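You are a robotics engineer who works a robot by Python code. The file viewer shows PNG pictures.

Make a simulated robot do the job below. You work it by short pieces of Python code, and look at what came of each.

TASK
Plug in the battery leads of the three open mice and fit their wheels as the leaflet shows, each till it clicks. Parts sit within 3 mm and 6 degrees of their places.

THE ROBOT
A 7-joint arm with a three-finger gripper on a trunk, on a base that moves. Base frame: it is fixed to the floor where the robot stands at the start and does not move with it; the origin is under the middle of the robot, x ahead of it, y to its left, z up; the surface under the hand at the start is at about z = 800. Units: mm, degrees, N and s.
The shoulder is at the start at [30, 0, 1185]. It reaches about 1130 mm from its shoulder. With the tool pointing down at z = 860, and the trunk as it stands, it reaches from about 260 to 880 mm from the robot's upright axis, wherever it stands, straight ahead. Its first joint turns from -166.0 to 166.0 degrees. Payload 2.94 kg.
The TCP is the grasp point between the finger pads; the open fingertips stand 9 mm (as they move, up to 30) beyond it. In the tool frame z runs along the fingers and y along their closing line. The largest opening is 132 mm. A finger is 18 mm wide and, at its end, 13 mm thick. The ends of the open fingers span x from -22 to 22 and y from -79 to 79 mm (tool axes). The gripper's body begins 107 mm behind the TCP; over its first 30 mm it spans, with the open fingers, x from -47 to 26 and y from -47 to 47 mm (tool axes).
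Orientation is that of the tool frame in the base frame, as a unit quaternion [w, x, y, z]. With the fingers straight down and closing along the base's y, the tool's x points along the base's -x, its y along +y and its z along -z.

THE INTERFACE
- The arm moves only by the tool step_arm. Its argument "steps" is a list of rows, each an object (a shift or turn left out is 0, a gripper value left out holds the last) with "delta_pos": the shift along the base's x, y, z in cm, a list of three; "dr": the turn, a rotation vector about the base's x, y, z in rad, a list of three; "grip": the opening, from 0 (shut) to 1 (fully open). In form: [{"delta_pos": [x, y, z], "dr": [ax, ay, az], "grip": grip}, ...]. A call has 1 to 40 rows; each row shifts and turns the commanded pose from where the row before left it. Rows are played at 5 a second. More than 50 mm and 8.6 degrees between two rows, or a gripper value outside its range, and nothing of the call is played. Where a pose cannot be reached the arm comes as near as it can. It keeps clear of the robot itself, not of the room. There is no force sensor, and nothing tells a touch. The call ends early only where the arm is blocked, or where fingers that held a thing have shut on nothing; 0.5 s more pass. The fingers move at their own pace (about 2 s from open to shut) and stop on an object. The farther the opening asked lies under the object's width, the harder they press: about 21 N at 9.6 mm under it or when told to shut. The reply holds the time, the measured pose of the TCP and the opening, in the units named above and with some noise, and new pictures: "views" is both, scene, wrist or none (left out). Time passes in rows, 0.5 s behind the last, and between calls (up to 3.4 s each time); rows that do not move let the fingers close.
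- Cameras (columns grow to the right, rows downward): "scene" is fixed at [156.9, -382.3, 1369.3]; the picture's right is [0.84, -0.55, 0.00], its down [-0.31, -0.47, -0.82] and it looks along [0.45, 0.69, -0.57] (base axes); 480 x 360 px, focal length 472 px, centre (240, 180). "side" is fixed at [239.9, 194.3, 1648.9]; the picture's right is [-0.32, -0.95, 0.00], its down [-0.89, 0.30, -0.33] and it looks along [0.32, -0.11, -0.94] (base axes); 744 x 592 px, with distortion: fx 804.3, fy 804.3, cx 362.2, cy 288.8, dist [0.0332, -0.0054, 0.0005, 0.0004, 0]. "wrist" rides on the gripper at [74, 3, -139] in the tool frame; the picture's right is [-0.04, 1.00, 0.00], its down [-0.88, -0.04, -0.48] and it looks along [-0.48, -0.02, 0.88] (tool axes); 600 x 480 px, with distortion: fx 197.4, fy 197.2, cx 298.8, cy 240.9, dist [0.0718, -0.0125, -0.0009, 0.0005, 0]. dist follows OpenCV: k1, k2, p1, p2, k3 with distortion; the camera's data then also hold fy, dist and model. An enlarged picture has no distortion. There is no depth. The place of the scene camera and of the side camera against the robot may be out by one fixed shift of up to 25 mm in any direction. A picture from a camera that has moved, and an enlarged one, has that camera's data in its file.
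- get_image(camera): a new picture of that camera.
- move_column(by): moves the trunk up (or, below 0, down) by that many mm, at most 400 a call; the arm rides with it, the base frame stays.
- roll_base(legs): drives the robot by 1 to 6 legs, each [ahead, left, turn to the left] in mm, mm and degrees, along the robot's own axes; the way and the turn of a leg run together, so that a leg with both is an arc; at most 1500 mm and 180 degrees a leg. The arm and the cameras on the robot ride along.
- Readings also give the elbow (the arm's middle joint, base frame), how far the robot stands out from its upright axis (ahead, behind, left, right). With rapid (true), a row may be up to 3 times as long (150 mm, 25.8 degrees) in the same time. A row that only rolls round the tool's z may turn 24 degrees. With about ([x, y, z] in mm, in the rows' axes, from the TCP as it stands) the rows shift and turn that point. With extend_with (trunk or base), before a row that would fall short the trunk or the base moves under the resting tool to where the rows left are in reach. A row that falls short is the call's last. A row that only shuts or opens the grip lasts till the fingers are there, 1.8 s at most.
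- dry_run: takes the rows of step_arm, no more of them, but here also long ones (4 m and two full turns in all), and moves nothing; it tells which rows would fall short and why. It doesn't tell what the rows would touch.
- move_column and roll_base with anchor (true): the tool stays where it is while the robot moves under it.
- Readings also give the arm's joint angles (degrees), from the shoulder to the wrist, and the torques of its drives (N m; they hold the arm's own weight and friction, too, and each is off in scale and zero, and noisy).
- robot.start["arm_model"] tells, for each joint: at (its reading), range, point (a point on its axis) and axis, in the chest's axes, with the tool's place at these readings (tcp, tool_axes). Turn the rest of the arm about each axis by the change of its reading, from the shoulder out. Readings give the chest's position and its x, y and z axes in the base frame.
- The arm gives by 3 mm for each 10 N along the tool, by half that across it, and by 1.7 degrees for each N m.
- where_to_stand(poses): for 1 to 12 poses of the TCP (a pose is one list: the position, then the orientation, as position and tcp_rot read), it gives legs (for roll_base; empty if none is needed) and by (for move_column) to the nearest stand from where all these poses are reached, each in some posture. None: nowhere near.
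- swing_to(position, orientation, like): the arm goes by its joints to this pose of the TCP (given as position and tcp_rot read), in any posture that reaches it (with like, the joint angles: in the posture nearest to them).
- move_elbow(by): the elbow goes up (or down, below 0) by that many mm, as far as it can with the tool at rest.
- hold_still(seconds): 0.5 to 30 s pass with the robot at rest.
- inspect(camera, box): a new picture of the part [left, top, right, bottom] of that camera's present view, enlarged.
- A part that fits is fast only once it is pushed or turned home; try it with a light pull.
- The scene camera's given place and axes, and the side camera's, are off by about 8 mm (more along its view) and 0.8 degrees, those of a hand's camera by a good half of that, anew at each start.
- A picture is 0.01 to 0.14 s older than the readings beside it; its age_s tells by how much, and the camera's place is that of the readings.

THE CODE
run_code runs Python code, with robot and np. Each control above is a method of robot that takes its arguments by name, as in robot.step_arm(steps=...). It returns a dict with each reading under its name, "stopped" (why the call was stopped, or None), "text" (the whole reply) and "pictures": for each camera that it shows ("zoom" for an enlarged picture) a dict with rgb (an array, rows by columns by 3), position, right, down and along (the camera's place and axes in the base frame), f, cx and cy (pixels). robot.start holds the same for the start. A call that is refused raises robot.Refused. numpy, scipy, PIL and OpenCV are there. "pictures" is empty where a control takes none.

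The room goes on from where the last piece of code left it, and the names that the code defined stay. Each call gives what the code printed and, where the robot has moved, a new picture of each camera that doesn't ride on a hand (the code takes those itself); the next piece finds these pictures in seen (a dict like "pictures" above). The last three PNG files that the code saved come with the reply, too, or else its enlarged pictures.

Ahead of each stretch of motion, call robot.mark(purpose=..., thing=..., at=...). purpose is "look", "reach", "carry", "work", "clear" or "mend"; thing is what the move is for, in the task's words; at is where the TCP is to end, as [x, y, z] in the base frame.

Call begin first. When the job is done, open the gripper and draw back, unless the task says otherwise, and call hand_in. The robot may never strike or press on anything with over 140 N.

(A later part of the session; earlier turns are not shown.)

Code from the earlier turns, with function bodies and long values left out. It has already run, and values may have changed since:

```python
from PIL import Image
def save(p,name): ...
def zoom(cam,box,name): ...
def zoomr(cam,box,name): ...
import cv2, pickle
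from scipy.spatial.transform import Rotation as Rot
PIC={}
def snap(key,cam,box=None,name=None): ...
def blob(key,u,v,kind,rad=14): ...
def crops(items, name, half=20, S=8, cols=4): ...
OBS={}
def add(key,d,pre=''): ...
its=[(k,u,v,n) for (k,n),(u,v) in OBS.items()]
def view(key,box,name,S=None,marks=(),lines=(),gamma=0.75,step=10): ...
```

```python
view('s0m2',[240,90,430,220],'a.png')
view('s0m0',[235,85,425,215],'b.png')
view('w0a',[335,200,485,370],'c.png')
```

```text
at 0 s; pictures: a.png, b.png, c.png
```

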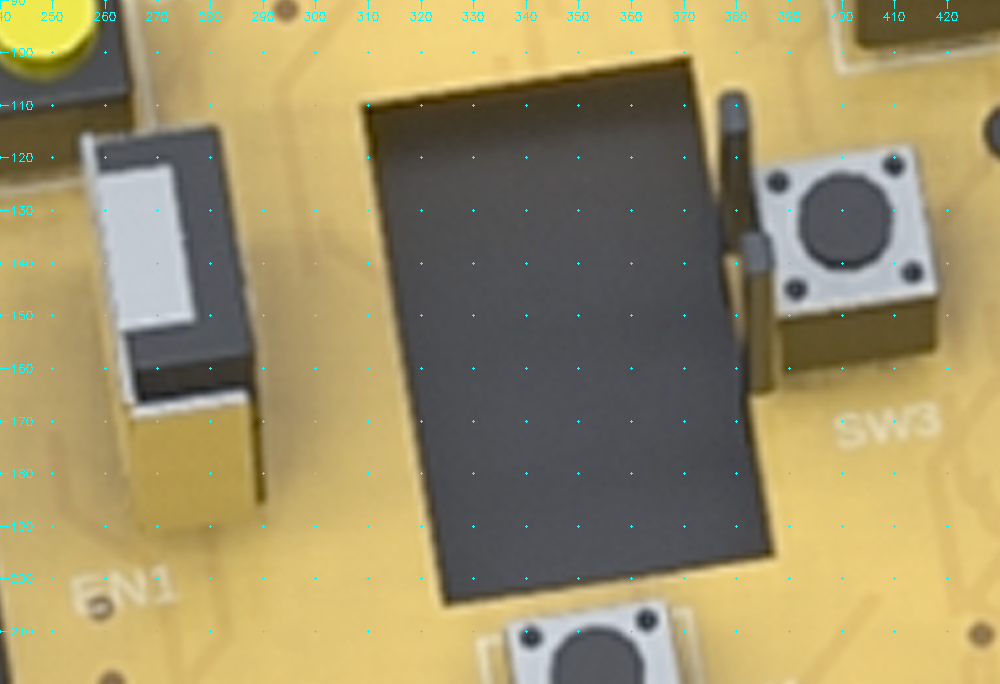

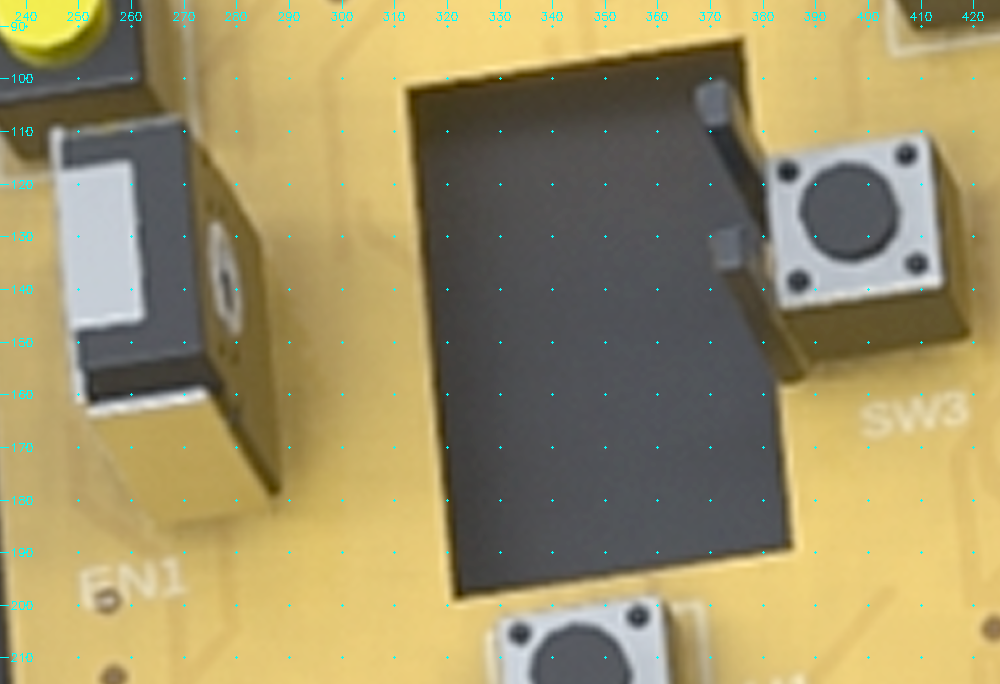

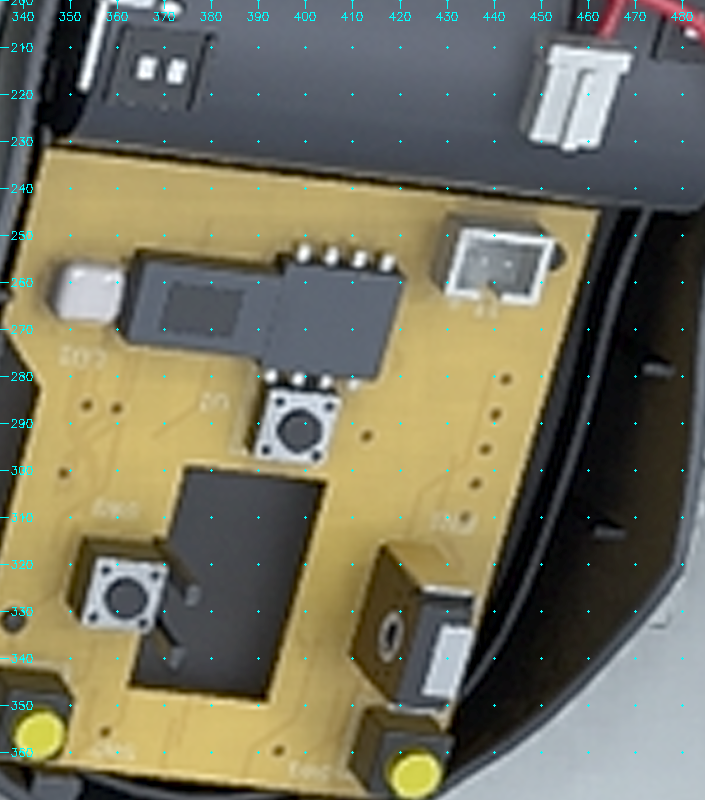

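```python
add('c0m2',dict(kBL=(202.3,137.0),kFL=(219.0,132.0),kFR=(230.7,147.1),kBR=(214.0,152.3),
  pBL=(153.6,132.8),pBR=(163.2,145.3),pBRb=(163.4,154.8),pFR=(184.8,138.6),pFRb=(184.8,147.0),ribF=(181.3,129.6),ribB=(163.6,135.0),
  hole=(310.6,109.7),eBR=(297.6,101.8),eFR=(323.6,94.2),ePBR=(299.3,96.4),ePFR=(317.2,91.0),eBRb=(294.3,134.6),eFRb=(323.3,126.2),
  fB=(332.0,140.3),fF=(348.0,135.6),cBR=(307.6,174.6),cFR=(365.9,157.5),cFL=(346.0,134.0)),'m2.')
add('s0m2',dict(kFL=(280.3,291.3),kFR=(320.4,285.8),kBR=(324.8,313.2),kBL=(284.5,318.9),
  pFL=(302.8,349.8),pFR=(331.3,345.8),pBL=(305.6,387.6),pBR=(340.0,382.7),pBRb=(340.0,390.0),ribF=(316.6,344.7),ribB=(321.4,375.6),
  cFL=(308.6,109.7),cFR=(371.2,101.0),cBR=(387.2,195.8),cBL=(324.2,205.2),fF=(379.5,111.4),fB=(383.9,137.8),
  eFR=(281.3,114.1),eBR=(287.8,157.2),ePFR=(272.7,121.5),ePBR=(277.2,151.0),eBRb=(290.5,185.7),pcbBL=(260.8,338.6)),'m2.')
add('s0m0',dict(cFL=(312.3,101.9),cFR=(376.3,92.7),cBR=(385.6,189.2),cBL=(321.3,198.8),fF=(370.4,104.6),fB=(373.8,131.7),hole=(277.9,138.0),
  eFR=(269.5,107.6),eBR=(273.6,151.9),ePFR=(260.0,115.6),ePBR=(262.8,145.9),eBRb=(288.6,179.0)),'m0.')
add('w0a',dict(cBR=(374.3,299.0),cBL=(404.6,302.1),cFL=(392.0,349.3),cFR=(362.4,346.2),fB=(376.3,326.4),fF=(373.0,339.6),hole=(418.0,335.0),
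  kBR=(432.5,248.6),kBL=(453.2,250.7),kFL=(449.4,265.2),kFR=(429.0,263.0),pcbBL=(462.2,244.8),pBR=(451.5,209.0),pBL=(469.3,211.0),pFR=(447.8,229.3),pFL=(462.6,231.0)),'m1.')

def q2R(q): return Rot.from_quat([q[1],q[2],q[3],q[0]]).as_matrix()
def R2q(R):
    q=Rot.from_matrix(R).as_quat(); return [q[3],q[0],q[1],q[2]]
def orth(M):
    U,_,Vt=np.linalg.svd(M); return U@Vt
def rv(v): return Rot.from_rotvec(v).as_matrix()
def Rz(d): return rv([0,0,np.radians(d)])
def Ry(d): return rv([0,np.radians(d),0])
def Rx(d): return rv([np.radians(d),0,0])
def camR(p): 
    if '_R' not in p: p['_R']=orth(np.array([p['right'],p['down'],p['along']]).T)
    return p['_R']
# nominal hand-eye
p=PIC['w0a']; Rt0=q2R(robot.start['tcp_rot']); pt0=np.array(robot.start['position'])
print(Rt0.T@(p['position']-pt0)); print(Rt0.T@camR(p))
HE_R=Rt0.T@camR(p); HE_t=Rt0.T@(p['position']-pt0)
for k in PIC: PIC[k].setdefault('st','S0')
src='''
class BA:
    def __init__(s):
        s.P={'side':np.zeros(6),'scene':np.zeros(6),'wrist':np.zeros(6),'mz':np.array([810.])}
    def tool(s,st,P=None):
        P=P or s.P
        R,t=ST[st]; d=P.get('st:'+st,np.zeros(6))
        return rv(np.radians(d[:3]))@R, t+d[3:]
    def he(s,P=None):
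        P=P or s.P; d=P['wrist']
        return HE_R@rv(np.radians(d[:3])), HE_t+d[3:]
    def cam(s,key,P=None):
        P=P or s.P; p=PIC[key]
        if p['cam']=='wrist':
            R,t=s.tool(p['st'],P); Rh,th=s.he(P)
            return R@Rh, t+R@th
        d=P[p['cam']]
        return camR(p)@rv(np.radians(d[:3])), p['position']+d[3:]
    def mouse(s,i,P=None):
        P=P or s.P; m=P['m%d'%i]
        return Rz(m[2]), np.array([m[0],m[1],P['mz'][0]])
    def world(s,n,key=None,P=None):
        P=P or s.P
        if n[0]=='m' and n[2:3]=='.':
            R,t=s.mouse(int(n[1]),P); return t+R@P['L:'+n[3:]]
        if n[:2]=='t.':
            R,t=s.tool(PIC[key]['st'],P); return t+R@P['T:'+n[2:]]
        return P['W:'+n]
    def proj(s,key,X,P=None,c=None):
        R,t=c or s.cam(key,P); p=PIC[key]; x=(np.asarray(X,float)-t)@R
        return np.stack([p['cx']+p['f']*x[...,0]/x[...,2],p['cy']+p['f']*x[...,1]/x[...,2]],-1)-PIXOFF
    def ray(s,key,u,v):
        R,t=s.cam(key); p=PIC[key]
        d=R@np.array([(u+PIXOFF-p['cx'])/p['f'],(v+PIXOFF-p['cy'])/p['f'],1]); return t,d/np.linalg.norm(d)
    def onz(s,key,u,v,z):
        t,d=s.ray(key,u,v); return t+d*(z-t[2])/d[2]
    def tri(s,obs):
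        A=np.zeros((3,3));b=np.zeros(3);rs=[]
        for k,u,v in obs:
            t,d=s.ray(k,u,v); M=np.eye(3)-np.outer(d,d); A+=M;b+=M@t; rs.append((t,M))
        X=np.linalg.solve(A,b); return X,[round(float(np.linalg.norm(M@(X-t))),2) for t,M in rs]
    def pname(s,n):
        if n[0]=='m' and n[2:3]=='.': return 'L:'+n[3:]
        if n[:2]=='t.': return 'T:'+n[2:]
        return 'W:'+n
    def solve(s,verbose=True):
        for (k,n),(u,v) in OBS.items():
            pn=s.pname(n)
            if PIC[k]['cam']=='wrist' or pn[0]=='T': s.P.setdefault('st:'+PIC[k]['st'],np.zeros(6))
            if pn not in s.P:
                if pn[0]=='T':
                    R,t=s.tool(PIC[k]['st']); o,d=s.ray(k,u,v); X=o+d*((t-o)@d); s.P[pn]=R.T@(X-t); continue
                X=s.onz(k,u,v,s.P['mz'][0])
                if pn[0]=='L':
                    R,t=s.mouse(int(n[1])); X=R.T@(X-t)
                s.P[pn]=X
        names=list(s.P); sz=[len(s.P[n]) for n in names]; off=dict(zip(names,np.cumsum([0]+sz[:-1]))); x0=np.concatenate([s.P[n] for n in names])
        idx=lambda n:np.arange(off[n],off[n]+len(s.P[n]))
        ob=list(OBS.items()); keys=sorted({k for (k,n),_ in ob}); sts=sorted({PIC[k]['st'] for k in keys})
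        ki=np.array([keys.index(k) for (k,n),_ in ob]); uv=np.array([o for _,o in ob],float)
        pi=np.array([idx(s.pname(n)) for (k,n),_ in ob])
        fi=np.array([int(n[1]) if s.pname(n)[0]=='L' else (4+sts.index(PIC[k]['st']) if s.pname(n)[0]=='T' else 3) for (k,n),_ in ob])
        K=np.array([[PIC[k]['f'],PIC[k]['cx']-PIXOFF,PIC[k]['cy']-PIXOFF] for k in keys])[ki]
        sg=np.array([SIG.get((k,n),SIG.get(n,SIG.get(k,0.5))) for (k,n),_ in ob])
        pw=np.full(len(x0),1/300.); pm=x0.copy()
        for n in names:
            if n in('side','scene'): pw[idx(n)]=1/np.array([.6,.6,.6,14,14,14]); pm[idx(n)]=0
            if n=='wrist': pw[idx(n)]=1/np.array([.4,.4,.4,3.5,3.5,3.5]); pm[idx(n)]=0
            if n[:3]=='st:': pw[idx(n)]=1/np.array(STSIG); pm[idx(n)]=0
        un=lambda x:{n:x[off[n]:off[n]+len(s.P[n])] for n in names}
        def res(x):
            P=un(x); cs=[s.cam(k,P) for k in keys]
            CR=np.array([c[0] for c in cs])[ki]; Ct=np.array([c[1] for c in cs])[ki]
            fr=[s.mouse(i,P) for i in range(3)]+[(np.eye(3),np.zeros(3))]+[s.tool(t,P) for t in sts]
            FR=np.array([c[0] for c in fr])[fi]; Ft=np.array([c[1] for c in fr])[fi]
            X=np.einsum('nij,nj->ni',FR,x[pi])+Ft
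            c=np.einsum('nji,nj->ni',CR,X-Ct)
            e=(K[:,1:]+K[:,:1]*c[:,:2]/c[:,2:]-uv)/sg[:,None]
            m=np.linalg.norm(e,axis=1,keepdims=True); s.e=e*sg[:,None]
            e=e/(1+(m/3)**2)**0.25
            return np.concatenate([e.ravel(),(x-pm)*pw,np.array(CONS(P),float)])
        r=least_squares(res,x0,method='lm',x_scale=1.0,max_nfev=40*len(x0))
        res(r.x); s.P={k:v.copy() for k,v in un(r.x).items()}
        C=np.linalg.inv(r.jac.T@r.jac); s.sd=un(np.sqrt(np.diag(C))); s.C=C; s.off=off
        if verbose:
            print('cost',round(r.cost,1),'n',len(ob),'rms',{k:round(float(np.sqrt((s.e[ki==i]**2).mean())),2) for i,k in enumerate(keys)})
            print('bad',[(ob[i][0],s.e[i].round(1).tolist()) for i in range(len(ob)) if np.linalg.norm(s.e[i])>3.5*sg[i]])
    def show(s,pre):
        for n in s.P:
            if n.startswith(pre): print(n,s.P[n].round(2),'+-',s.sd[n].round(2))
'''
exec(src)
PIXOFF=0.5
ST={'S0':(Rt0,pt0)}; STSIG=[.06,.06,.06,.15,.15,.15]
SIG={n:1.5 for n in['scFL','scBL','scBR','scFR','hL','hR']}
def CONS(P):
    L=lambda n:P['L:'+n]
    c=[(L('cFL')+L('cFR')+L('cBL')+L('cBR'))[2]/0.01,(L('cFL')+L('cFR')+L('cBL')+L('cBR'))[1]/0.01,L('hole')[0]/0.01]
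    c+=[(L('cFL')-L('cBL'))[1]/.03,(L('cFR')-L('cBR'))[1]/.03,(L('cFL')-L('cFR'))[0]/.03,(L('cBL')-L('cBR'))[0]/.03]
    c+=[L(n)[2]/.05 for n in('cFL','cFR','cBL','cBR','pcbBL','eBRb','eFRb')]
    c+=[(L('yL')-L('yR'))[2]/.05,(L('pFR')-L('pFRb'))[1]/.05]
    c+=[(P['W:'+n]-P['W:scFL'])[2]/.3 for n in('scBL','scBR','scFR')]+[(P['W:hL']-P['W:hR'])[2]/.3]
    return c+EXTRA(P)
EXTRA=lambda P:[]
ba=BA()
for i in range(3):
    X=ba.onz('s0m%d'%i,350,150,810); ba.P['m%d'%i]=np.array([X[0],X[1],-10.])
import time;t=time.time();ba.solve();print(time.time()-t);ba.show('')
```

```text
[  75.48122736    2.27306448 -138.05429184]
[[-0.03978517 -0.87825648 -0.47653194]
 [ 0.9992074  -0.03559386 -0.01782273]
 [-0.00130869 -0.47686332  0.87897649]]
cost 38.0 n 133 rms {'c0m0': 0.37, 'c0m1': 0.38, 'c0m2': 0.33, 'c0w': 0.44, 's0m0': 0.2, 's0m1': 0.3, 's0m2': 0.26, 's0w': 0.28, 'w0a': 0.36, 'w0b': 0.37}
bad []
1.4716122150421143
side [ 0.45 -0.25 -0.31  3.23  3.08 -6.15] +- [0.27 0.23 0.27 5.4  5.42 8.38]
scene [ -0.38  -0.43  -0.22  -1.6   -7.71 -13.44] +- [0.14 0.27 0.25 6.62 9.68 4.27]
wrist [ 0.13 -0.37  0.24  0.09  0.3  -1.23] +- [0.29 0.24 0.27 3.35 3.33 3.35]
mz [815.62] +- [10.25]
m0 [602.23 271.28  -9.19] +- [6.01 6.18 0.34]
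m1 [588.3  185.69  -9.18] +- [5.72 4.87 0.34]
m2 [574.37 100.1   -9.18] +- [5.47 3.96 0.34]
L:yL [11.85 16.9   7.67] +- [0.29 0.36 0.23]
L:yR [ 11.78 -14.58   7.68] +- [0.3  0.32 0.23]
L:s3 [-0.09 -9.99  6.32] +- [0.17 0.22 0.23]
L:sc [-14.83   1.18   3.82] +- [0.35 0.09 0.22]
L:d1 [  4.87 -16.8    0.2 ] +- [0.21 0.36 0.24]
L:d2 [-30.05  18.79   0.11] +- [0.68 0.41 0.62]
L:post [-62.06 -12.51   3.71] +- [1.31 0.33 0.56]
st:S0 [-0.    0.   -0.01 -0.    0.    0.  ] +- [0.06 0.06 0.06 0.15 0.15 0.15]
W:scFL [644.72 310.34 809.26] +- [ 6.78  6.89 10.38]
W:scBL [519.93 330.8  809.26] +- [ 5.03  7.27 10.38]
W:scBR [478.09  72.03 809.26] +- [ 4.34  3.74 10.37]
W:scFR [602.32  52.06 809.26] +- [ 5.98  3.85 10.38]
W:hL [532.31  12.09 812.25] +- [ 4.93  3.75 10.32]
W:hR [ 509.73 -126.06  812.22] +- [ 4.74  5.04 10.32]
L:kBL [-32.8   16.79   4.73] +- [0.7  0.37 0.3 ]
L:kFL [-27.35  16.76   4.85] +- [0.6  0.37 0.29]
L:kFR [-27.32   9.28   4.67] +- [0.6  0.23 0.28]
L:kBR [-32.73   9.27   4.5 ] +- [0.7  0.23 0.29]
L:pBL [-49.69  15.25  13.11] +- [1.05 0.36 0.44]
L:pBR [-49.69   8.93  13.11] +- [1.05 0.26 0.43]
L:pBRb [-49.68   9.01   9.44] +- [1.05 0.26 0.4 ]
L:pFR [-42.4    9.45  12.95] +- [0.9  0.26 0.42]
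L:pFRb [-42.38   9.45   9.69] +- [0.91 0.26 0.39]
L:ribF [-42.25  12.08  14.24] +- [0.9  0.3  0.44]
L:ribB [-48.12  12.1   14.05] +- [1.02 0.31 0.45]
L:hole [ 0.   11.4   8.23] +- [0.01 0.27 0.33]
L:eBR [-4.36 11.68 12.46] +- [0.2  0.26 0.36]
L:eFR [ 4.3  11.63 12.61] +- [0.2  0.26 0.36]
L:ePBR [-2.95 13.45 12.71] +- [0.18 0.29 0.36]
L:ePFR [ 2.97 13.42 12.86] +- [0.18 0.29 0.36]
L:eBRb [-4.930e+00  1.156e+01  1.000e-02] +- [0.19 0.25 0.05]
L:eFRb [ 5.03 11.72 -0.  ] +- [0.26 0.34 0.05]
L:fB [-2.72 -6.46 11.1 ] +- [0.19 0.16 0.33]
L:fF [ 2.62 -6.4  11.15] +- [0.19 0.16 0.33]
L:cBR [-9.78 -5.93  0.  ] +- [0.26 0.13 0.04]
L:cFR [ 9.63 -5.94 -0.  ] +- [0.26 0.13 0.04]
L:cFL [9.63 5.93 0.  ] +- [0.26 0.13 0.04]
L:pFL [-42.61  14.67  13.8 ] +- [0.92 0.35 0.59]
L:cBL [-9.78  5.93 -0.  ] +- [0.26 0.13 0.04]
L:pcbBL [-34.14  21.5   -0.  ] +- [0.73 0.47 0.05]
at 0 s; pictures: none, as the robot has not moved
```

```python
view('c0m2',[60,55,320,270],'a.png',gamma=0.55,step=20)
view('s0m2',[170,90,550,560],'b.png',gamma=0.55,step=20,S=2.2)
view('w0a',[85,75,285,370],'c.png',gamma=0.55,step=20,S=3.4)
snap('c0','scene'); snap('s0','side'); snap('w0','wrist')
for k in PIC: PIC[k].setdefault('st','S0')
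```

```text
at 0 s; pictures: a.png, b.png, c.png
```

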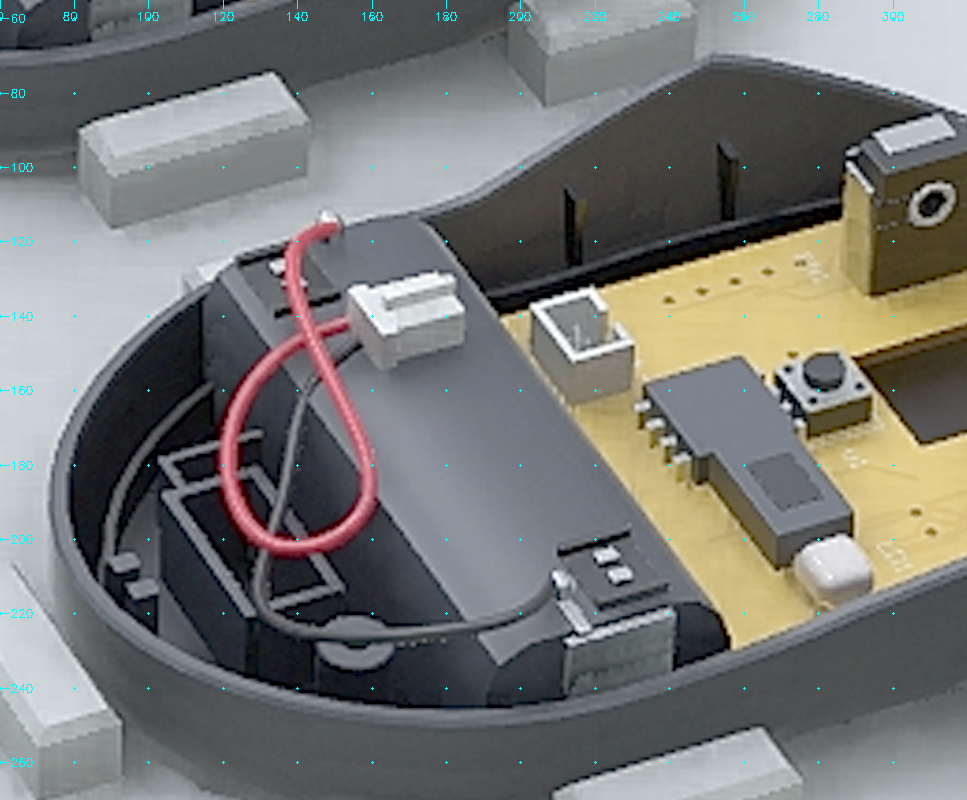

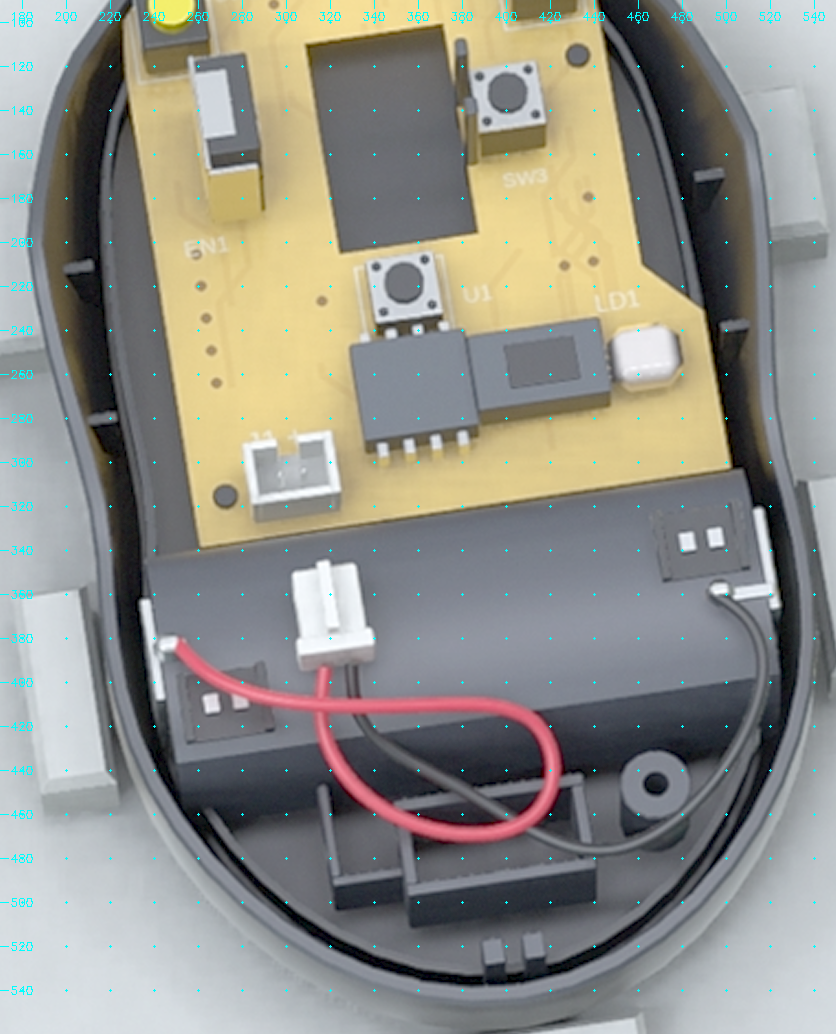

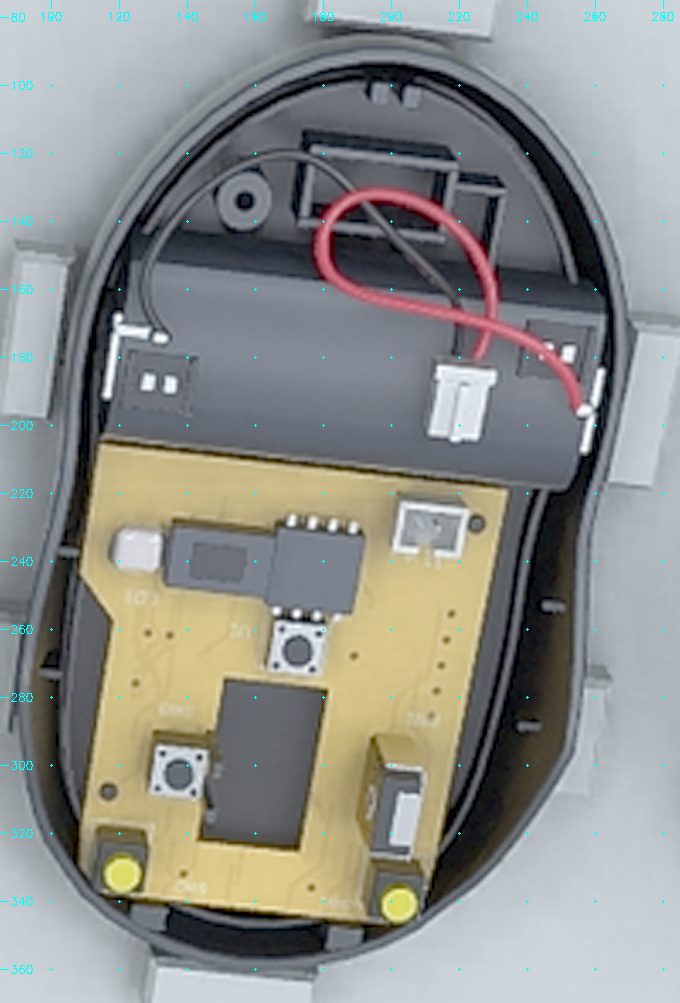

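```python
np.set_printoptions(suppress=True,precision=2,linewidth=160)
def loc(X,i=2):
    R,t=ba.mouse(i); return (np.asarray(X)-t)@R
def glob(x,i=2):
    R,t=ba.mouse(i); return np.asarray(x,float)@R.T+t
def T(name,*o,i=2):
    X,e=ba.tri(o); print(name,loc(X,i),e); return X
def curve(name,k1,pts,k2,poly,i=2):
    poly=np.array(poly,float); tt=np.linspace(0,len(poly)-1,400)
    pp=np.c_[np.interp(tt,range(len(poly)),poly[:,0]),np.interp(tt,range(len(poly)),poly[:,1])]
    for p in pts:
        rs=[ba.tri([(k1,*p),(k2,*q)]) for q in pp]; b=min(rs,key=lambda r:r[1][0]); print(name,p,loc(b[0],i),b[1])
T('solder',('c0m2',148.5,114),('s0m2',246,382),('w0a',256.5,195.7))
T('batRearL',('c0m2',123,126),('s0m2',246,437),('w0a',262,162))
T('batRearR',('c0m2',195,233),('s0m2',522,398))
T('chipBL',('c0m2',233,158),('s0m2',335.5,289.5),('w0a',191.5,232))
T('chipFL',('c0m2',259,151),('s0m2',329,246),('w0a',188.5,255))
T('recvBL',('c0m2',104,187),('s0m2',355,492),('w0a',219.5,122))
curve('rim','c0m2',[(100,146),(165,113),(190,107),(210,95),(230,81),(252,70.5),(275,73),(300,79.5),(318,86)],'s0m2',[(290,520),(245,470),(224,420),(216,380),(215,340),(213,310),(205,280),(194,250),(187,220),(186,190),(192,160),(201,130),(214,105),(228,85),(250,62)])
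curve('batfront','c0m2',[(174,115),(190,133),(220,173)],'s0m2',[(236,360),(236,340)])
curve('red','s0m2',[(270,400),(300,409),(320,410.5),(350,411),(390,410)],'c0m2',[(148,116),(141,119),(139,127),(141,138),(146,150),(153,164),(158,177),(160,187)])
for p in [(174,115),(190,133),(220,173),(250,212)]:
    print([loc(ba.onz('c0m2',*p,ba.P['mz'][0]+z)) for z in(6,8,9.5)])
for p in [(260,339),(400,318.5),(500,304)]:
    print([loc(ba.onz('s0m2',*p,ba.P['mz'][0]+z)) for z in(6,8,9.5)])
# wheels
for n,a,b,c in [('w0thin',(73,322),(134,49),(459,261)),('w0thick',(204,303),(170,97),(391,254)),('w1thick',(323,285),(206,143),(329,247)),('w1thin',(453,267),(246,197),(260,239)),('w2thin',(551,251),(278,240),(209,233)),('w2thick',(682,233),(322,296),(138,226))]:
    X=T(n,('s0w',*a),('c0w',*b),('w0b',*c)); print('   ',X)
snap('sL','side',[0,0,744,592]); PIC['sL']['st']='S0'
snap('wL','wrist',[210,190,440,374]); PIC['wL']['st']='S0'
view('sL',[40,0,520,260],'a.png',step=20); view('c0',[260,10,480,290],'b.png',step=20); save(PIC['wL'],'c.png')
```

```text
solder [-46.18  25.61  11.13] [0.15, 0.06, 0.17]
batRearL [-55.87  26.24   8.65] [1.53, 0.93, 1.74]
batRearR [-55.64 -23.49   8.02] [0.31, 0.31]
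chipBL [-28.03   6.33   2.97] [0.07, 0.29, 0.34]
chipFL [-19.3    6.48   2.74] [0.09, 0.21, 0.13]
recvBL [-68.22   8.93   3.93] [0.15, 0.59, 0.45]
rim (100, 146) [-61.16  27.32   2.62] [0.04, 0.04]
rim (165, 113) [-38.44  30.36   5.42] [0.06, 0.06]
rim (190, 107) [-30.66  29.58   5.69] [0.03, 0.03]
rim (210, 95) [-23.79  30.15   7.63] [0.03, 0.03]
rim (230, 81) [-16.49  31.46   9.68] [0.03, 0.03]
rim (252, 70.5) [-9.26 31.3  11.5 ] [0.04, 0.04]
rim (275, 73) [-2.33 29.6   9.55] [0.01, 0.01]
rim (300, 79.5) [ 4.95 27.05  6.57] [0.01, 0.01]
rim (318, 86) [ 9.89 24.6   4.27] [0.03, 0.03]
batfront (174, 115) [-37.54  26.36   7.33] [0.0, 0.0]
batfront (190, 133) [-32.72  25.94  -1.14] [0.53, 0.53]
batfront (220, 173) [-23.93  25.26 -20.11] [2.15, 2.15]
red (270, 400) [-50.78  21.92  12.58] [0.01, 0.01]
red (300, 409) [-53.14  16.82  11.99] [0.0, 0.0]
red (320, 410.5) [-53.42  13.23  10.4 ] [0.0, 0.0]
red (350, 411) [-51.7    7.56   2.83] [0.0, 0.0]
red (390, 410) [-60.63   1.5   25.49] [0.0, 0.0]
[array([-36.79,  27.8 ,   6.  ]), array([-37.91,  25.64,   8.  ]), array([-38.75,  24.01,   9.5 ])]
[array([-36.13,  18.44,   6.  ]), array([-37.25,  16.31,   8.  ]), array([-38.09,  14.72,   9.5 ])]
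[array([-36.16,  -1.18,   6.  ]), array([-37.28,  -3.23,   8.  ]), array([-38.12,  -4.78,   9.5 ])]
[array([-35.99, -19.73,   6.  ]), array([-37.11, -21.72,   8.  ]), array([-37.95, -23.21,   9.5 ])]
[array([-36.43,  21.81,   6.  ]), array([-37.18,  21.86,   8.  ]), array([-37.74,  21.9 ,   9.5 ])]
[array([-36.5 ,  -4.09,   6.  ]), array([-37.25,  -3.98,   8.  ]), array([-37.81,  -3.89,   9.5 ])]
[array([-36.58, -22.64,   6.  ]), array([-37.32, -22.48,   8.  ]), array([-37.88, -22.36,   9.5 ])]
w0thin [ -27.08 -104.8     3.4 ] [0.23, 0.15, 0.24]
    [530.92   0.97 819.02]
w0thick [ -27.1  -129.52    3.39] [0.27, 0.05, 0.29]
    [526.96 -23.44 819.02]
w1thick [ -26.94 -152.12    3.21] [0.3, 0.12, 0.24]
    [523.52 -45.77 818.83]
w1thin [ -27.04 -176.97    2.86] [0.25, 0.04, 0.22]
    [519.45 -70.28 818.48]
w2thin [ -26.85 -195.65    2.33] [0.26, 0.1, 0.24]
    [516.66 -88.76 817.95]
w2thick [ -27.22 -220.43    3.56] [0.34, 0.13, 0.44]
    [ 512.35 -113.16  819.18]
at 0 s; pictures: a.png, b.png, c.png
```

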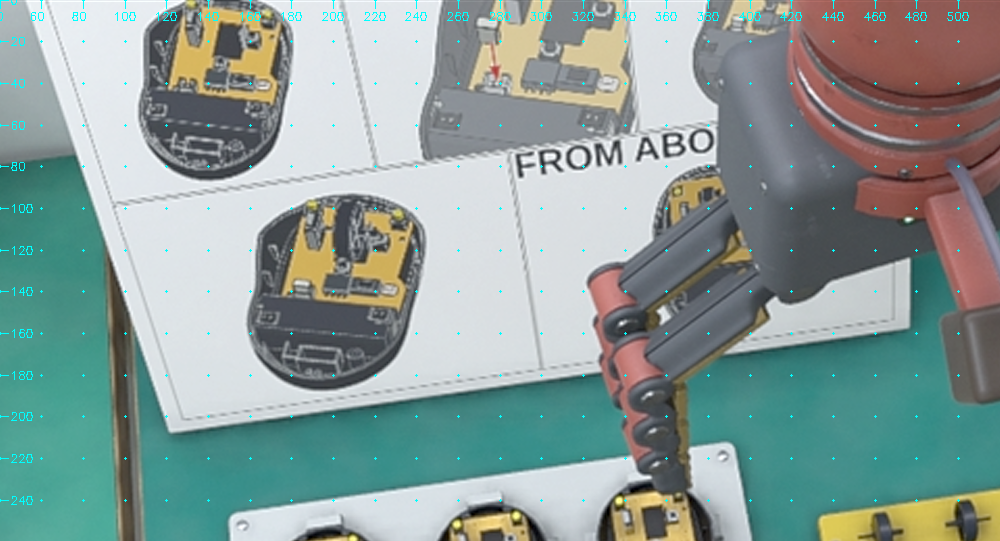

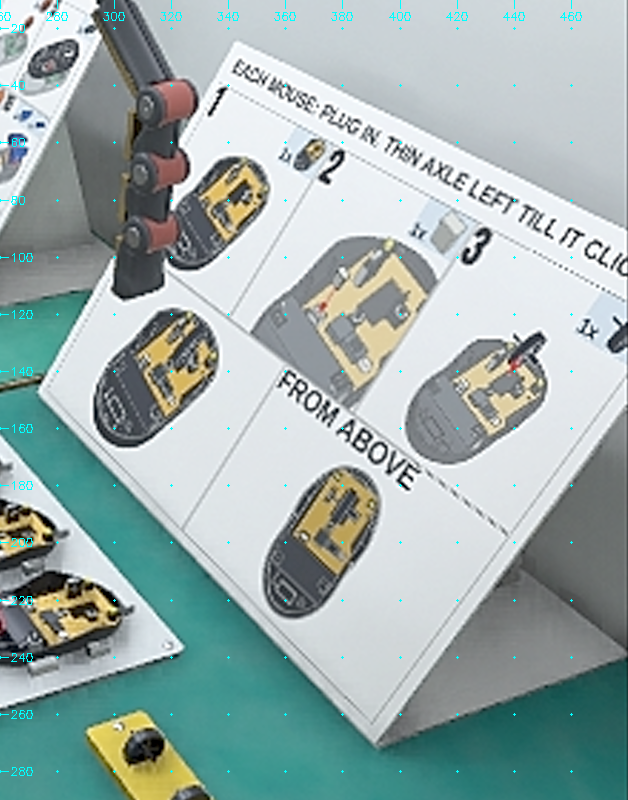

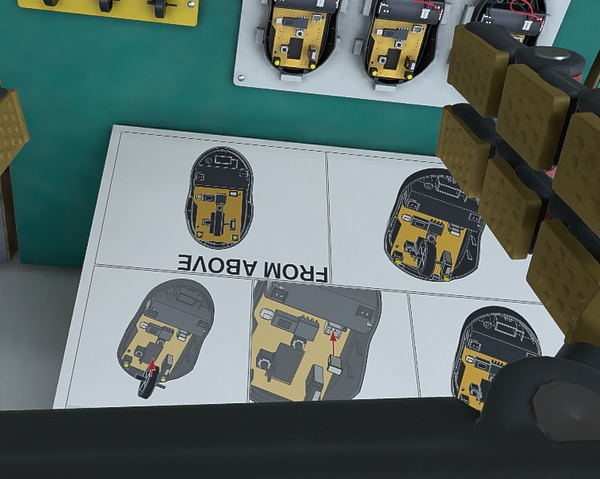

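```python
print({k:v for k,v in PIC['c0'].items() if k not in('rgb','_R')})
A=T('lfBL',('sL',121.5,207.5),('c0',273.3,147.5))
B=T('lfBR',('sL',476.5,157.5),('c0',392.5,271),('wL',113,124))
C=T('lfM',('sL',286,71.5),('c0',357.5,138.5),('wL',329.5,286))
D=T('lf12',('sL',220,80.5),('c0',340.5,122),('wL',408,293))
E=T('lfMb',('sL',300,177),('c0',323.3,196),('wL',326.5,152))
F=T('arrow',('sL',278.5,38),('c0',370,119),('wL',332,332))
n=np.cross(B-A,F-A); n/=np.linalg.norm(n); print(ba.mouse(2)[0].T@n)
o,d=ba.ray('c0',342,24.5); print('top',loc(o+d*((A-o)@n)/(d@n)))
print('edge',loc(ba.onz('sL',120,414,803)),loc(ba.onz('sL',615,339,803)))
def TT(name,*o):
    X,e=ba.tri(o); R,t=ba.tool(PIC[o[0][0]]['st']); print(name,(X-t)@R,e)
TT('rear finger tip +x',('w0f2',152,55),('c0f2',164,324))
TT('rear finger tip -x',('w0f2',133,186),('c0f2',218,309))
TT('front finger tip +x',('w0f2',124,239),('c0f2',242,303))
TT('front finger tip -x',('w0f2',107,354),('c0f2',293,288))
TT('rear pad top +x',('w0f2',240,118),('c0f2',160,238))
TT('rear pad top -x',('w0f2',216,265),('c0f2',217,224))
TT('front pad top +x',('w0f2',202,323),('c0f2',240,220))
TT('front pad top -x',('w0f2',183,448),('c0f2',293,207))
TT('pin1',('w0f2',370,120),('c0f2',136,208))
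TT('pin2',('w0f2',538,221),('c0f2',133,114))
snap('sf','side',[310,160,410,240],'a.png');snap('sf2','side',[510,60,630,156],'b.png')
view('c0f1',[160,190,310,350],'c.png',gamma=.55)
for k in PIC: PIC[k].setdefault('st','S0')
```

```text
{'position': array([ 156.9, -382.3, 1369.3]), 'right': array([ 0.84, -0.55,  0.  ]), 'down': array([-0.31, -0.47, -0.82]), 'along': array([ 0.45,  0.69, -0.57]), 'f': 471.5, 'cx': 240.0, 'cy': 180.0, 'age_s': 0.044, 'cam': 'scene', 'st': 'S0'}
lfBL [ 98.04 254.19  -8.05] [0.28, 0.28]
lfBR [  98.37 -160.49   -8.85] [0.86, 1.31, 0.88]
lfM [161.57  45.49 113.53] [2.16, 4.03, 1.91]
lf12 [167.24 114.54 109.81] [0.51, 0.23, 0.52]
lfMb [100.98  47.76  -2.44] [0.77, 0.78, 0.91]
arrow [181.11  46.93 146.1 ] [0.77, 1.13, 0.89]
[-0.88 -0.    0.47]
top [237.57 245.65 252.03]
edge [-140.01  270.24  -12.62] [-142.1  -264.4   -12.62]
rear finger tip +x [29.88 64.32  8.5 ] [1.33, 1.33]
rear finger tip -x [12.3  64.07  7.73] [1.23, 1.23]
front finger tip +x [ 4.55 63.82  7.52] [1.11, 1.11]
front finger tip -x [-12.78  63.49   6.49] [1.24, 1.24]
rear pad top +x [ 30.44  64.62 -16.34] [1.46, 1.46]
rear pad top -x [ 12.58  64.65 -16.81] [0.97, 0.97]
front pad top +x [  5.01  64.46 -16.62] [1.09, 1.09]
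front pad top -x [-12.87  64.96 -16.78] [0.93, 0.93]
pin1 [ 31.49  75.49 -21.55] [1.39, 1.39]
pin2 [ 31.64  75.92 -47.28] [1.31, 1.31]
at 0 s; pictures: a.png, b.png, c.png
```

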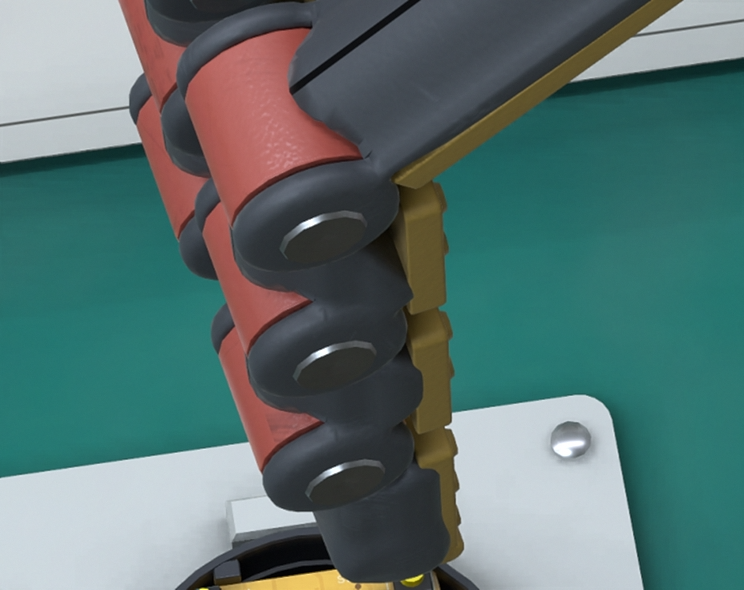

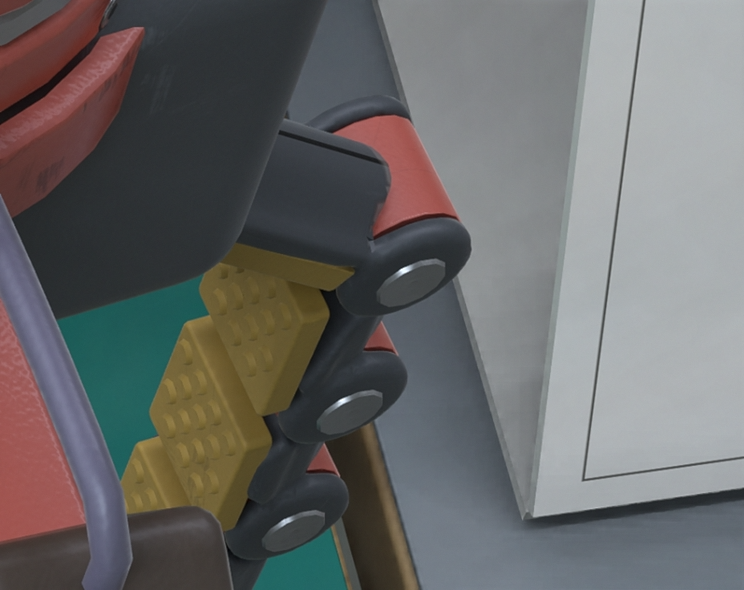

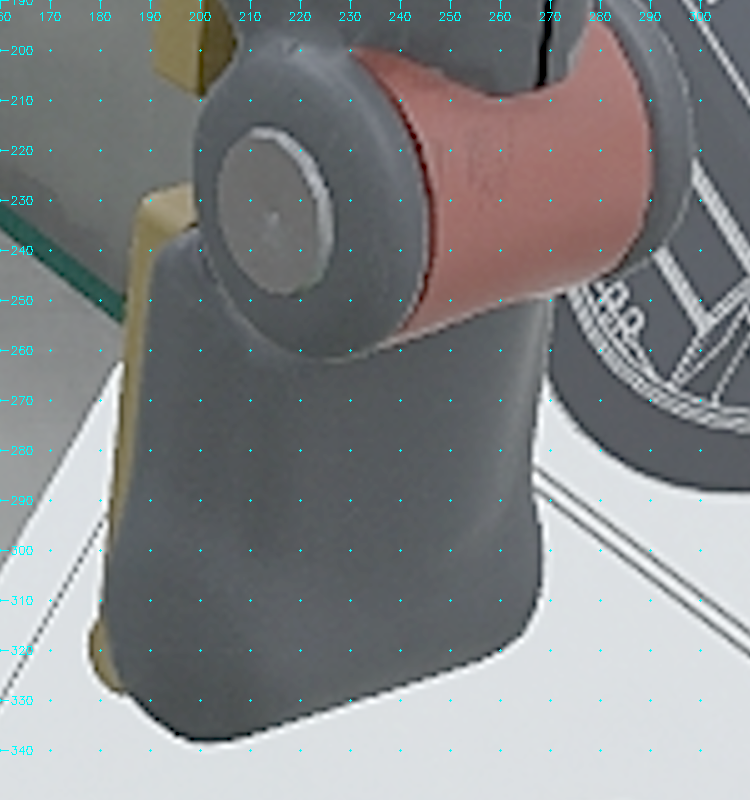

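```python
add('w0f2',dict(oA=(152,55),oB=(133,186),oC=(124,239),oD=(107,354),oA2=(240,118),oB2=(216,265),oC2=(202,323),oD2=(183,448),oP1=(370,118.5),oP2=(538,220)),'t.')
add('c0f2',dict(oA=(164,324),oB=(218,309),oC=(242,303),oD=(293,288),oA2=(160,238),oB2=(217,224),oC2=(240,220),oD2=(293,207),oP1=(136,208),oP2=(133,114),oP3=(130,16)),'t.')
add('sf',dict(oP1=(346,483),oP2=(337,364),oP3=(324,242)),'t.')
add('sf2',dict(oT1=(294,532),oT2=(351,414),oT3=(412,284)),'t.')
add('c0f1',dict(oT1=(214,233),oT2=(223,126),oT3=(237,13)),'t.')
add('w0c',dict(oT1=(238,235),oT2=(90,364),oE=(437,141),oF=(471,259),oE2=(353,226),oF2=(396,347)),'t.')
for (k,n) in OBS:
    if n[:2]=='t.': SIG[(k,n)]=1.0 if n[3] in 'PT' else 2.0
def EXTRA(P):
    t=lambda n:P['T:o'+n]; c=[]
    for sfx in('','2'):
        c+=[(t('A'+sfx)[0]+t('D'+sfx)[0])/.4,(t('B'+sfx)[0]+t('C'+sfx)[0])/.4,(t('E'+sfx)[0]+t('F'+sfx)[0])/.4]
        c+=[((t('E'+sfx)-t('F'+sfx))[0]-(t('A'+sfx)-t('B'+sfx))[0])/.3]
        c+=[(t(n+sfx)[2]-t('A'+sfx)[2])/.4 for n in 'BCDEF']+[(t(n+sfx)[1]-t('A'+sfx)[1])/.4 for n in 'BCD']+[(t(n+sfx)[1]+t('A'+sfx)[1])/.5 for n in 'EF']
    c+=[(t('A')[2]-8.5)/.6,(t('A')[1]-66.4)/.6,(t('A')[0]-21.7)/.5]
    for j in '123':
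        c+=[(t('P'+j)[1]+t('T'+j)[1])/.3,(t('P'+j)[2]-t('T'+j)[2])/.3,(t('P'+j)[0]-t('T'+j)[0]-13)/.5,(t('P'+j)[0]-t('P1')[0])/.2]
    return c
ba.solve(); ba.show('T:'); 
for n in('side','scene','wrist','m','st','W','L:k','L:p','L:h'): ba.show(n)
crops([(k,u,v,n) for (k,n),(u,v) in OBS.items() if n[:2]=='t.'],'a.png',half=40,S=2,cols=7)
def ontool(key,u,v,ax,val):
    R,t=ba.tool(PIC[key]['st']); o,d=ba.ray(key,u,v); o=(o-t)@R; d=d@R
    return o+d*(val-o[ax])/d[ax]
for p in [(152,55),(172,55),(185,48),(215,48),(250,52),(268,62),(278,82),(310,103)]: print(p,ontool('w0f2',*p,0,21.5),ontool('w0f2',*p,0,20))
T('rib1',('c0m2',214,106.5),('s0m2',222,279),('w0a',245,253));T('rib2',('c0m2',256,95),('s0m2',211,211),('w0a',237.5,288.5))
```

```text
cost 62.4 n 169 rms {'c0f1': 1.31, 'c0f2': 1.07, 'c0m0': 0.46, 'c0m1': 0.37, 'c0m2': 0.3, 'c0w': 0.21, 's0m0': 0.21, 's0m1': 0.31, 's0m2': 0.27, 's0w': 0.35, 'sf': 0.57, 'sf2': 0.21, 'w0a': 0.39, 'w0b': 0.49, 'w0c': 0.58, 'w0f2': 0.69}
bad []
T:oA [22.03 66.32  8.53] +- [0.25 0.47 0.59]
T:oB [ 3.91 66.39  8.61] +- [0.25 0.52 0.68]
T:oC [-3.93 66.26  8.58] +- [0.28 0.52 0.68]
T:oD [-22.13  66.25   8.39] +- [0.33 0.52 0.68]
T:oA2 [ 21.98  67.43 -15.32] +- [0.26 0.53 0.72]
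T:oB2 [  4.11  67.55 -15.49] +- [0.25 0.55 0.76]
T:oC2 [ -3.89  67.42 -15.23] +- [0.28 0.55 0.75]
T:oD2 [-21.95  67.74 -15.43] +- [0.34 0.55 0.75]
T:oP1 [ 23.41  78.23 -20.56] +- [0.27 0.59 0.73]
T:oP2 [ 23.47  78.82 -46.66] +- [0.29 0.59 0.77]
T:oP3 [ 23.56  79.73 -72.06] +- [0.32 0.61 0.87]
T:oT1 [ 10.51 -78.37 -20.15] +- [0.28 0.6  0.74]
T:oT2 [ 10.65 -78.82 -46.33] +- [0.3  0.6  0.77]
T:oT3 [ 10.43 -79.56 -71.99] +- [0.35 0.61 0.86]
T:oE [  9.04 -66.44   8.5 ] +- [0.25 0.56 0.7 ]
T:oF [ -9.17 -66.27   8.4 ] +- [0.25 0.56 0.69]
T:oE2 [  8.82 -67.5  -15.51] +- [0.25 0.58 0.78]
T:oF2 [ -8.89 -67.4  -15.16] +- [0.25 0.58 0.77]
side [ 0.33 -0.06  0.1  11.95  7.23 -0.75] +- [0.16 0.11 0.09 2.34 1.55 4.04]
scene [ -0.42  -0.14   0.08   1.37  -8.25 -11.53] +- [0.09 0.13 0.13 2.88 3.3  2.14]
wrist [-0.12 -0.84  0.63 -5.2   3.73 -1.92] +- [0.16 0.11 0.07 0.66 0.35 1.2 ]
mz [812.3] +- [2.52]
m0 [613.09 273.45  -9.63] +- [1.41 1.81 0.2 ]
m1 [598.38 187.15  -9.63] +- [1.27 1.22 0.2 ]
m2 [583.64 100.86  -9.65] +- [1.16 0.74 0.2 ]
st:S0 [ 0.05 -0.01  0.   -0.    0.    0.  ] +- [0.05 0.06 0.06 0.15 0.15 0.15]
W:scFL [656.18 312.53 805.92] +- [1.79 2.13 2.61]
W:scBL [530.46 334.11 805.92] +- [1.3  2.57 2.63]
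W:scBR [486.19  73.3  805.95] +- [0.92 0.65 2.6 ]
W:scFR [611.48  52.03 805.92] +- [1.54 0.89 2.63]
W:hL [540.34  12.37 809.21] +- [1.04 0.72 2.6 ]
W:hR [ 516.43 -126.92  809.21] +- [1.01 1.49 2.6 ]
L:kBL [-33.12  16.93   4.8 ] +- [0.3  0.18 0.25]
L:kFL [-27.62  16.9    4.92] +- [0.27 0.18 0.25]
L:kFR [-27.59   9.35   4.75] +- [0.27 0.14 0.25]
L:kBR [-33.05   9.34   4.59] +- [0.3  0.15 0.25]
L:post [-62.78 -12.65   4.15] +- [0.52 0.22 0.51]
L:pBL [-50.16  15.37  13.29] +- [0.42 0.21 0.29]
L:pBR [-50.16   9.    13.31] +- [0.42 0.19 0.29]
L:pBRb [-50.14   9.07   9.58] +- [0.42 0.19 0.3 ]
L:pFR [-42.8    9.52  13.13] +- [0.37 0.17 0.28]
L:pFRb [-42.74   9.52   9.82] +- [0.39 0.18 0.29]
L:pFL [-43.06  14.8   14.08] +- [0.4  0.19 0.51]
L:pcbBL [-34.47  21.68  -0.  ] +- [0.31 0.21 0.05]
L:hole [-0.   11.51  8.29] +- [0.01 0.15 0.29]
(152, 55) [21.5  66.9   9.95] [20.   68.77 14.56]
(172, 55) [21.5  69.27  9.53] [20.   71.22 14.12]
(185, 48) [21.5  71.91 12.12] [20.   73.93 16.79]
(215, 48) [21.5  75.47 11.46] [20.   77.61 16.12]
(250, 52) [21.5  78.9   9.08] [20.   81.14 13.66]
(268, 62) [21.5  79.26  4.79] [20.   81.51  9.24]
(278, 82) [21.5  77.11 -2.71] [20.   79.3   1.51]
(310, 103) [ 21.5   77.28 -10.25] [20.   79.47 -6.26]
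rib1 [-23.89  27.17   5.73] [0.28, 0.09, 0.24]
rib2 [-9.87 27.17  5.49] [0.15, 0.14, 0.28]
at 0 s; pictures: a.png
```

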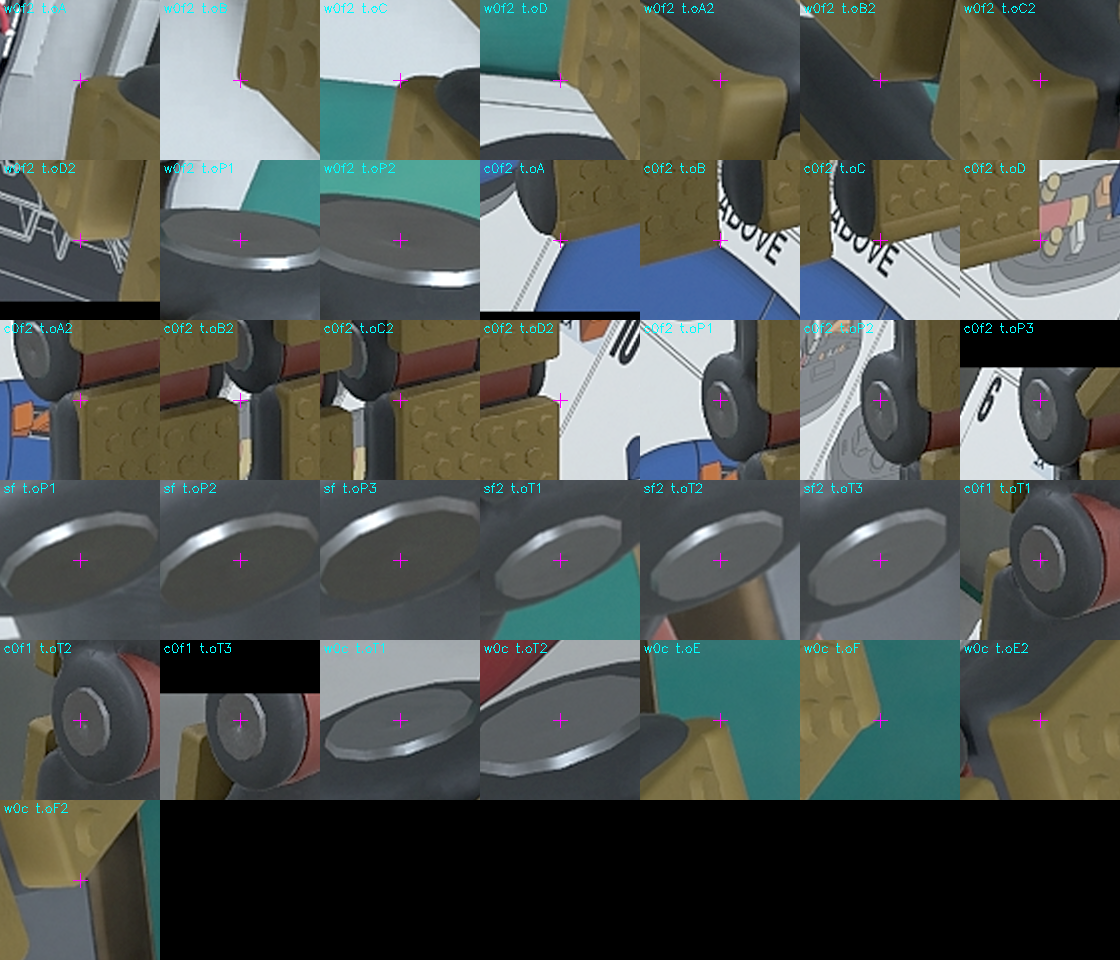

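```python
RD=np.diag([-1.,1,-1])
def Rtool(i=2,b=0,yaw=0):
    # b>0: hand leans toward the mouse's nose (its heading)
    return ba.mouse(i)[0]@Rz(yaw)@Ry(b)@RD
CMD=[Rt0.copy(),pt0.copy()]; GRIP=[1.0]; LOG=[]; NST=[0]; CUR=['S0']
def rows_for(poses,grips=None):
    R,t=CMD; rows=[]
    for j,(R2,t2) in enumerate(poses):
        row={'delta_pos':((t2-t)/10).tolist(),'dr':Rot.from_matrix(R2@R.T).as_rotvec().tolist()}
        if grips is not None and grips[j] is not None: row['grip']=float(grips[j])/132
        rows.append(row); R,t=R2,t2
    return rows
def line(A,B,n,tp=(0,0,0),smooth=True):
    (R0,t0),(R1,t1)=A,B; tp=np.array(tp,float); w=Rot.from_matrix(R1@R0.T).as_rotvec(); out=[]
    for k in range(1,n+1):
        s=k/n
        if smooth: s=(1-np.cos(np.pi*s))/2
        R=rv(w*s)@R0; out.append((R,(t0+R0@tp)*(1-s)+(t1+R1@tp)*s-R@tp))
    return out
def play(poses,grips=None):
    rows=rows_for(poses,grips); r=robot.step_arm(steps=rows)
    CMD[0],CMD[1]=poses[-1][0].copy(),poses[-1][1].copy()
    NST[0]+=1; st='S%d'%NST[0]; CUR[0]=st; ST[st]=(q2R(r['tcp_rot']),np.array(r['position']))
    LOG.append(dict(st=st,cmd=(CMD[0].copy(),CMD[1].copy()),r={k:v for k,v in r.items() if k!='pictures'}))
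    print(st,'t',r['t'],'stopped',r['stopped'],'pos',r['position'],'err',ST[st][1]-CMD[1],np.degrees(Rot.from_matrix(ST[st][0]@CMD[0].T).as_rotvec()),'w',r['width'],'tq',r['joint torques'])
    return r
def nomproj(cam,X):
    # pixel in the full (distorted) picture
    if cam=='wrist':
        R,t=ba.tool(CUR[0]); Rh,th=ba.he(); R,t=R@Rh,t+R@th; p=PIC['w0']
    else:
        k={'side':'s0','scene':'c0'}[cam]; R,t=ba.cam(k); p=PIC[k]
    x=(np.asarray(X)-t)@R; K=np.array([[p['f'],0,p['cx']],[0,p.get('fy',p['f']),p['cy']],[0,0,1]])
    return cv2.projectPoints(x.reshape(1,3),np.zeros(3),np.zeros(3),K,np.array(p.get('dist',np.zeros(5)),float))[0].ravel()
def look(tag,cam,X,z=6,name=None):
    W,H={'wrist':(600,480),'side':(744,592),'scene':(480,360)}[cam]
    u,v=nomproj(cam,X); w,h=W/z/2,H/z/2
    u=min(max(u,w),W-w); v=min(max(v,h),H-h)
    key=CUR[0]+tag; p=snap(key,cam,[u-w,v-h,u+w,v+h],name); p['st']=CUR[0]; return key
def tw(x):
    R,t=ba.tool(CUR[0]); return t+R@np.array(x,float)
R=Rtool(2); t=glob([-49.5,12.2,9.6+40])-R@np.array([-6.3,0,30])
ps=line(CMD,(R,t),14)
print(robot.dry_run(steps=rows_for(ps))['text'])
robot.mark(purpose='reach',thing='battery lead plug of the right mouse',at=(t-[0,0,39]).tolist())
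r=play(ps,[14]*14); print(r['text'])
look('w','wrist',glob([-30,0,5]),4,'a.png'); look('wf','wrist',tw([0,0,15]),5,'b.png'); look('cf','scene',tw([0,0,10]),6,'c.png')
```

```text
every row is in reach
S1 t 4.0 stopped None pos [528.3, 120.9, 893.4] err [-2.37 -1.34  1.5 ] [0.12 0.1  0.13] w 13.8 tq [0.44, -24.85, -19.41, -8.06, -0.04, -0.01, -0.11]
t: 4.0
position: [528.3, 120.9, 893.4]
tcp_rot: [-0.001, 0.083, 0.997, 0.001]
width: 13.8
joint angles: [-13.4, 19.0, 31.2, 101.0, 0.4, 28.4, 22.5]
joint torques: [0.44, -24.85, -19.41, -8.06, -0.04, -0.01, -0.11]
elbow: [294.8, 64.5, 1503.3]
joints allow a turn about the tool's z of: [150.0, -190.0]
trunk travel left (down, up): [-248.0, 292.0]
robot x, y, heading: [3.4, 1.2, -0.1]
stands out: [587.0, 270.0, 277.0, 270.0]
chest position: [4.7, 1.8, 1184.2]
chest axes: [[1.0, 0.0, -0.0043], [0.0, 1.0, -0.0018], [0.0043, 0.0018, 1.0]]
at 4 s; pictures: scene, side, a.png, b.png, c.png
```

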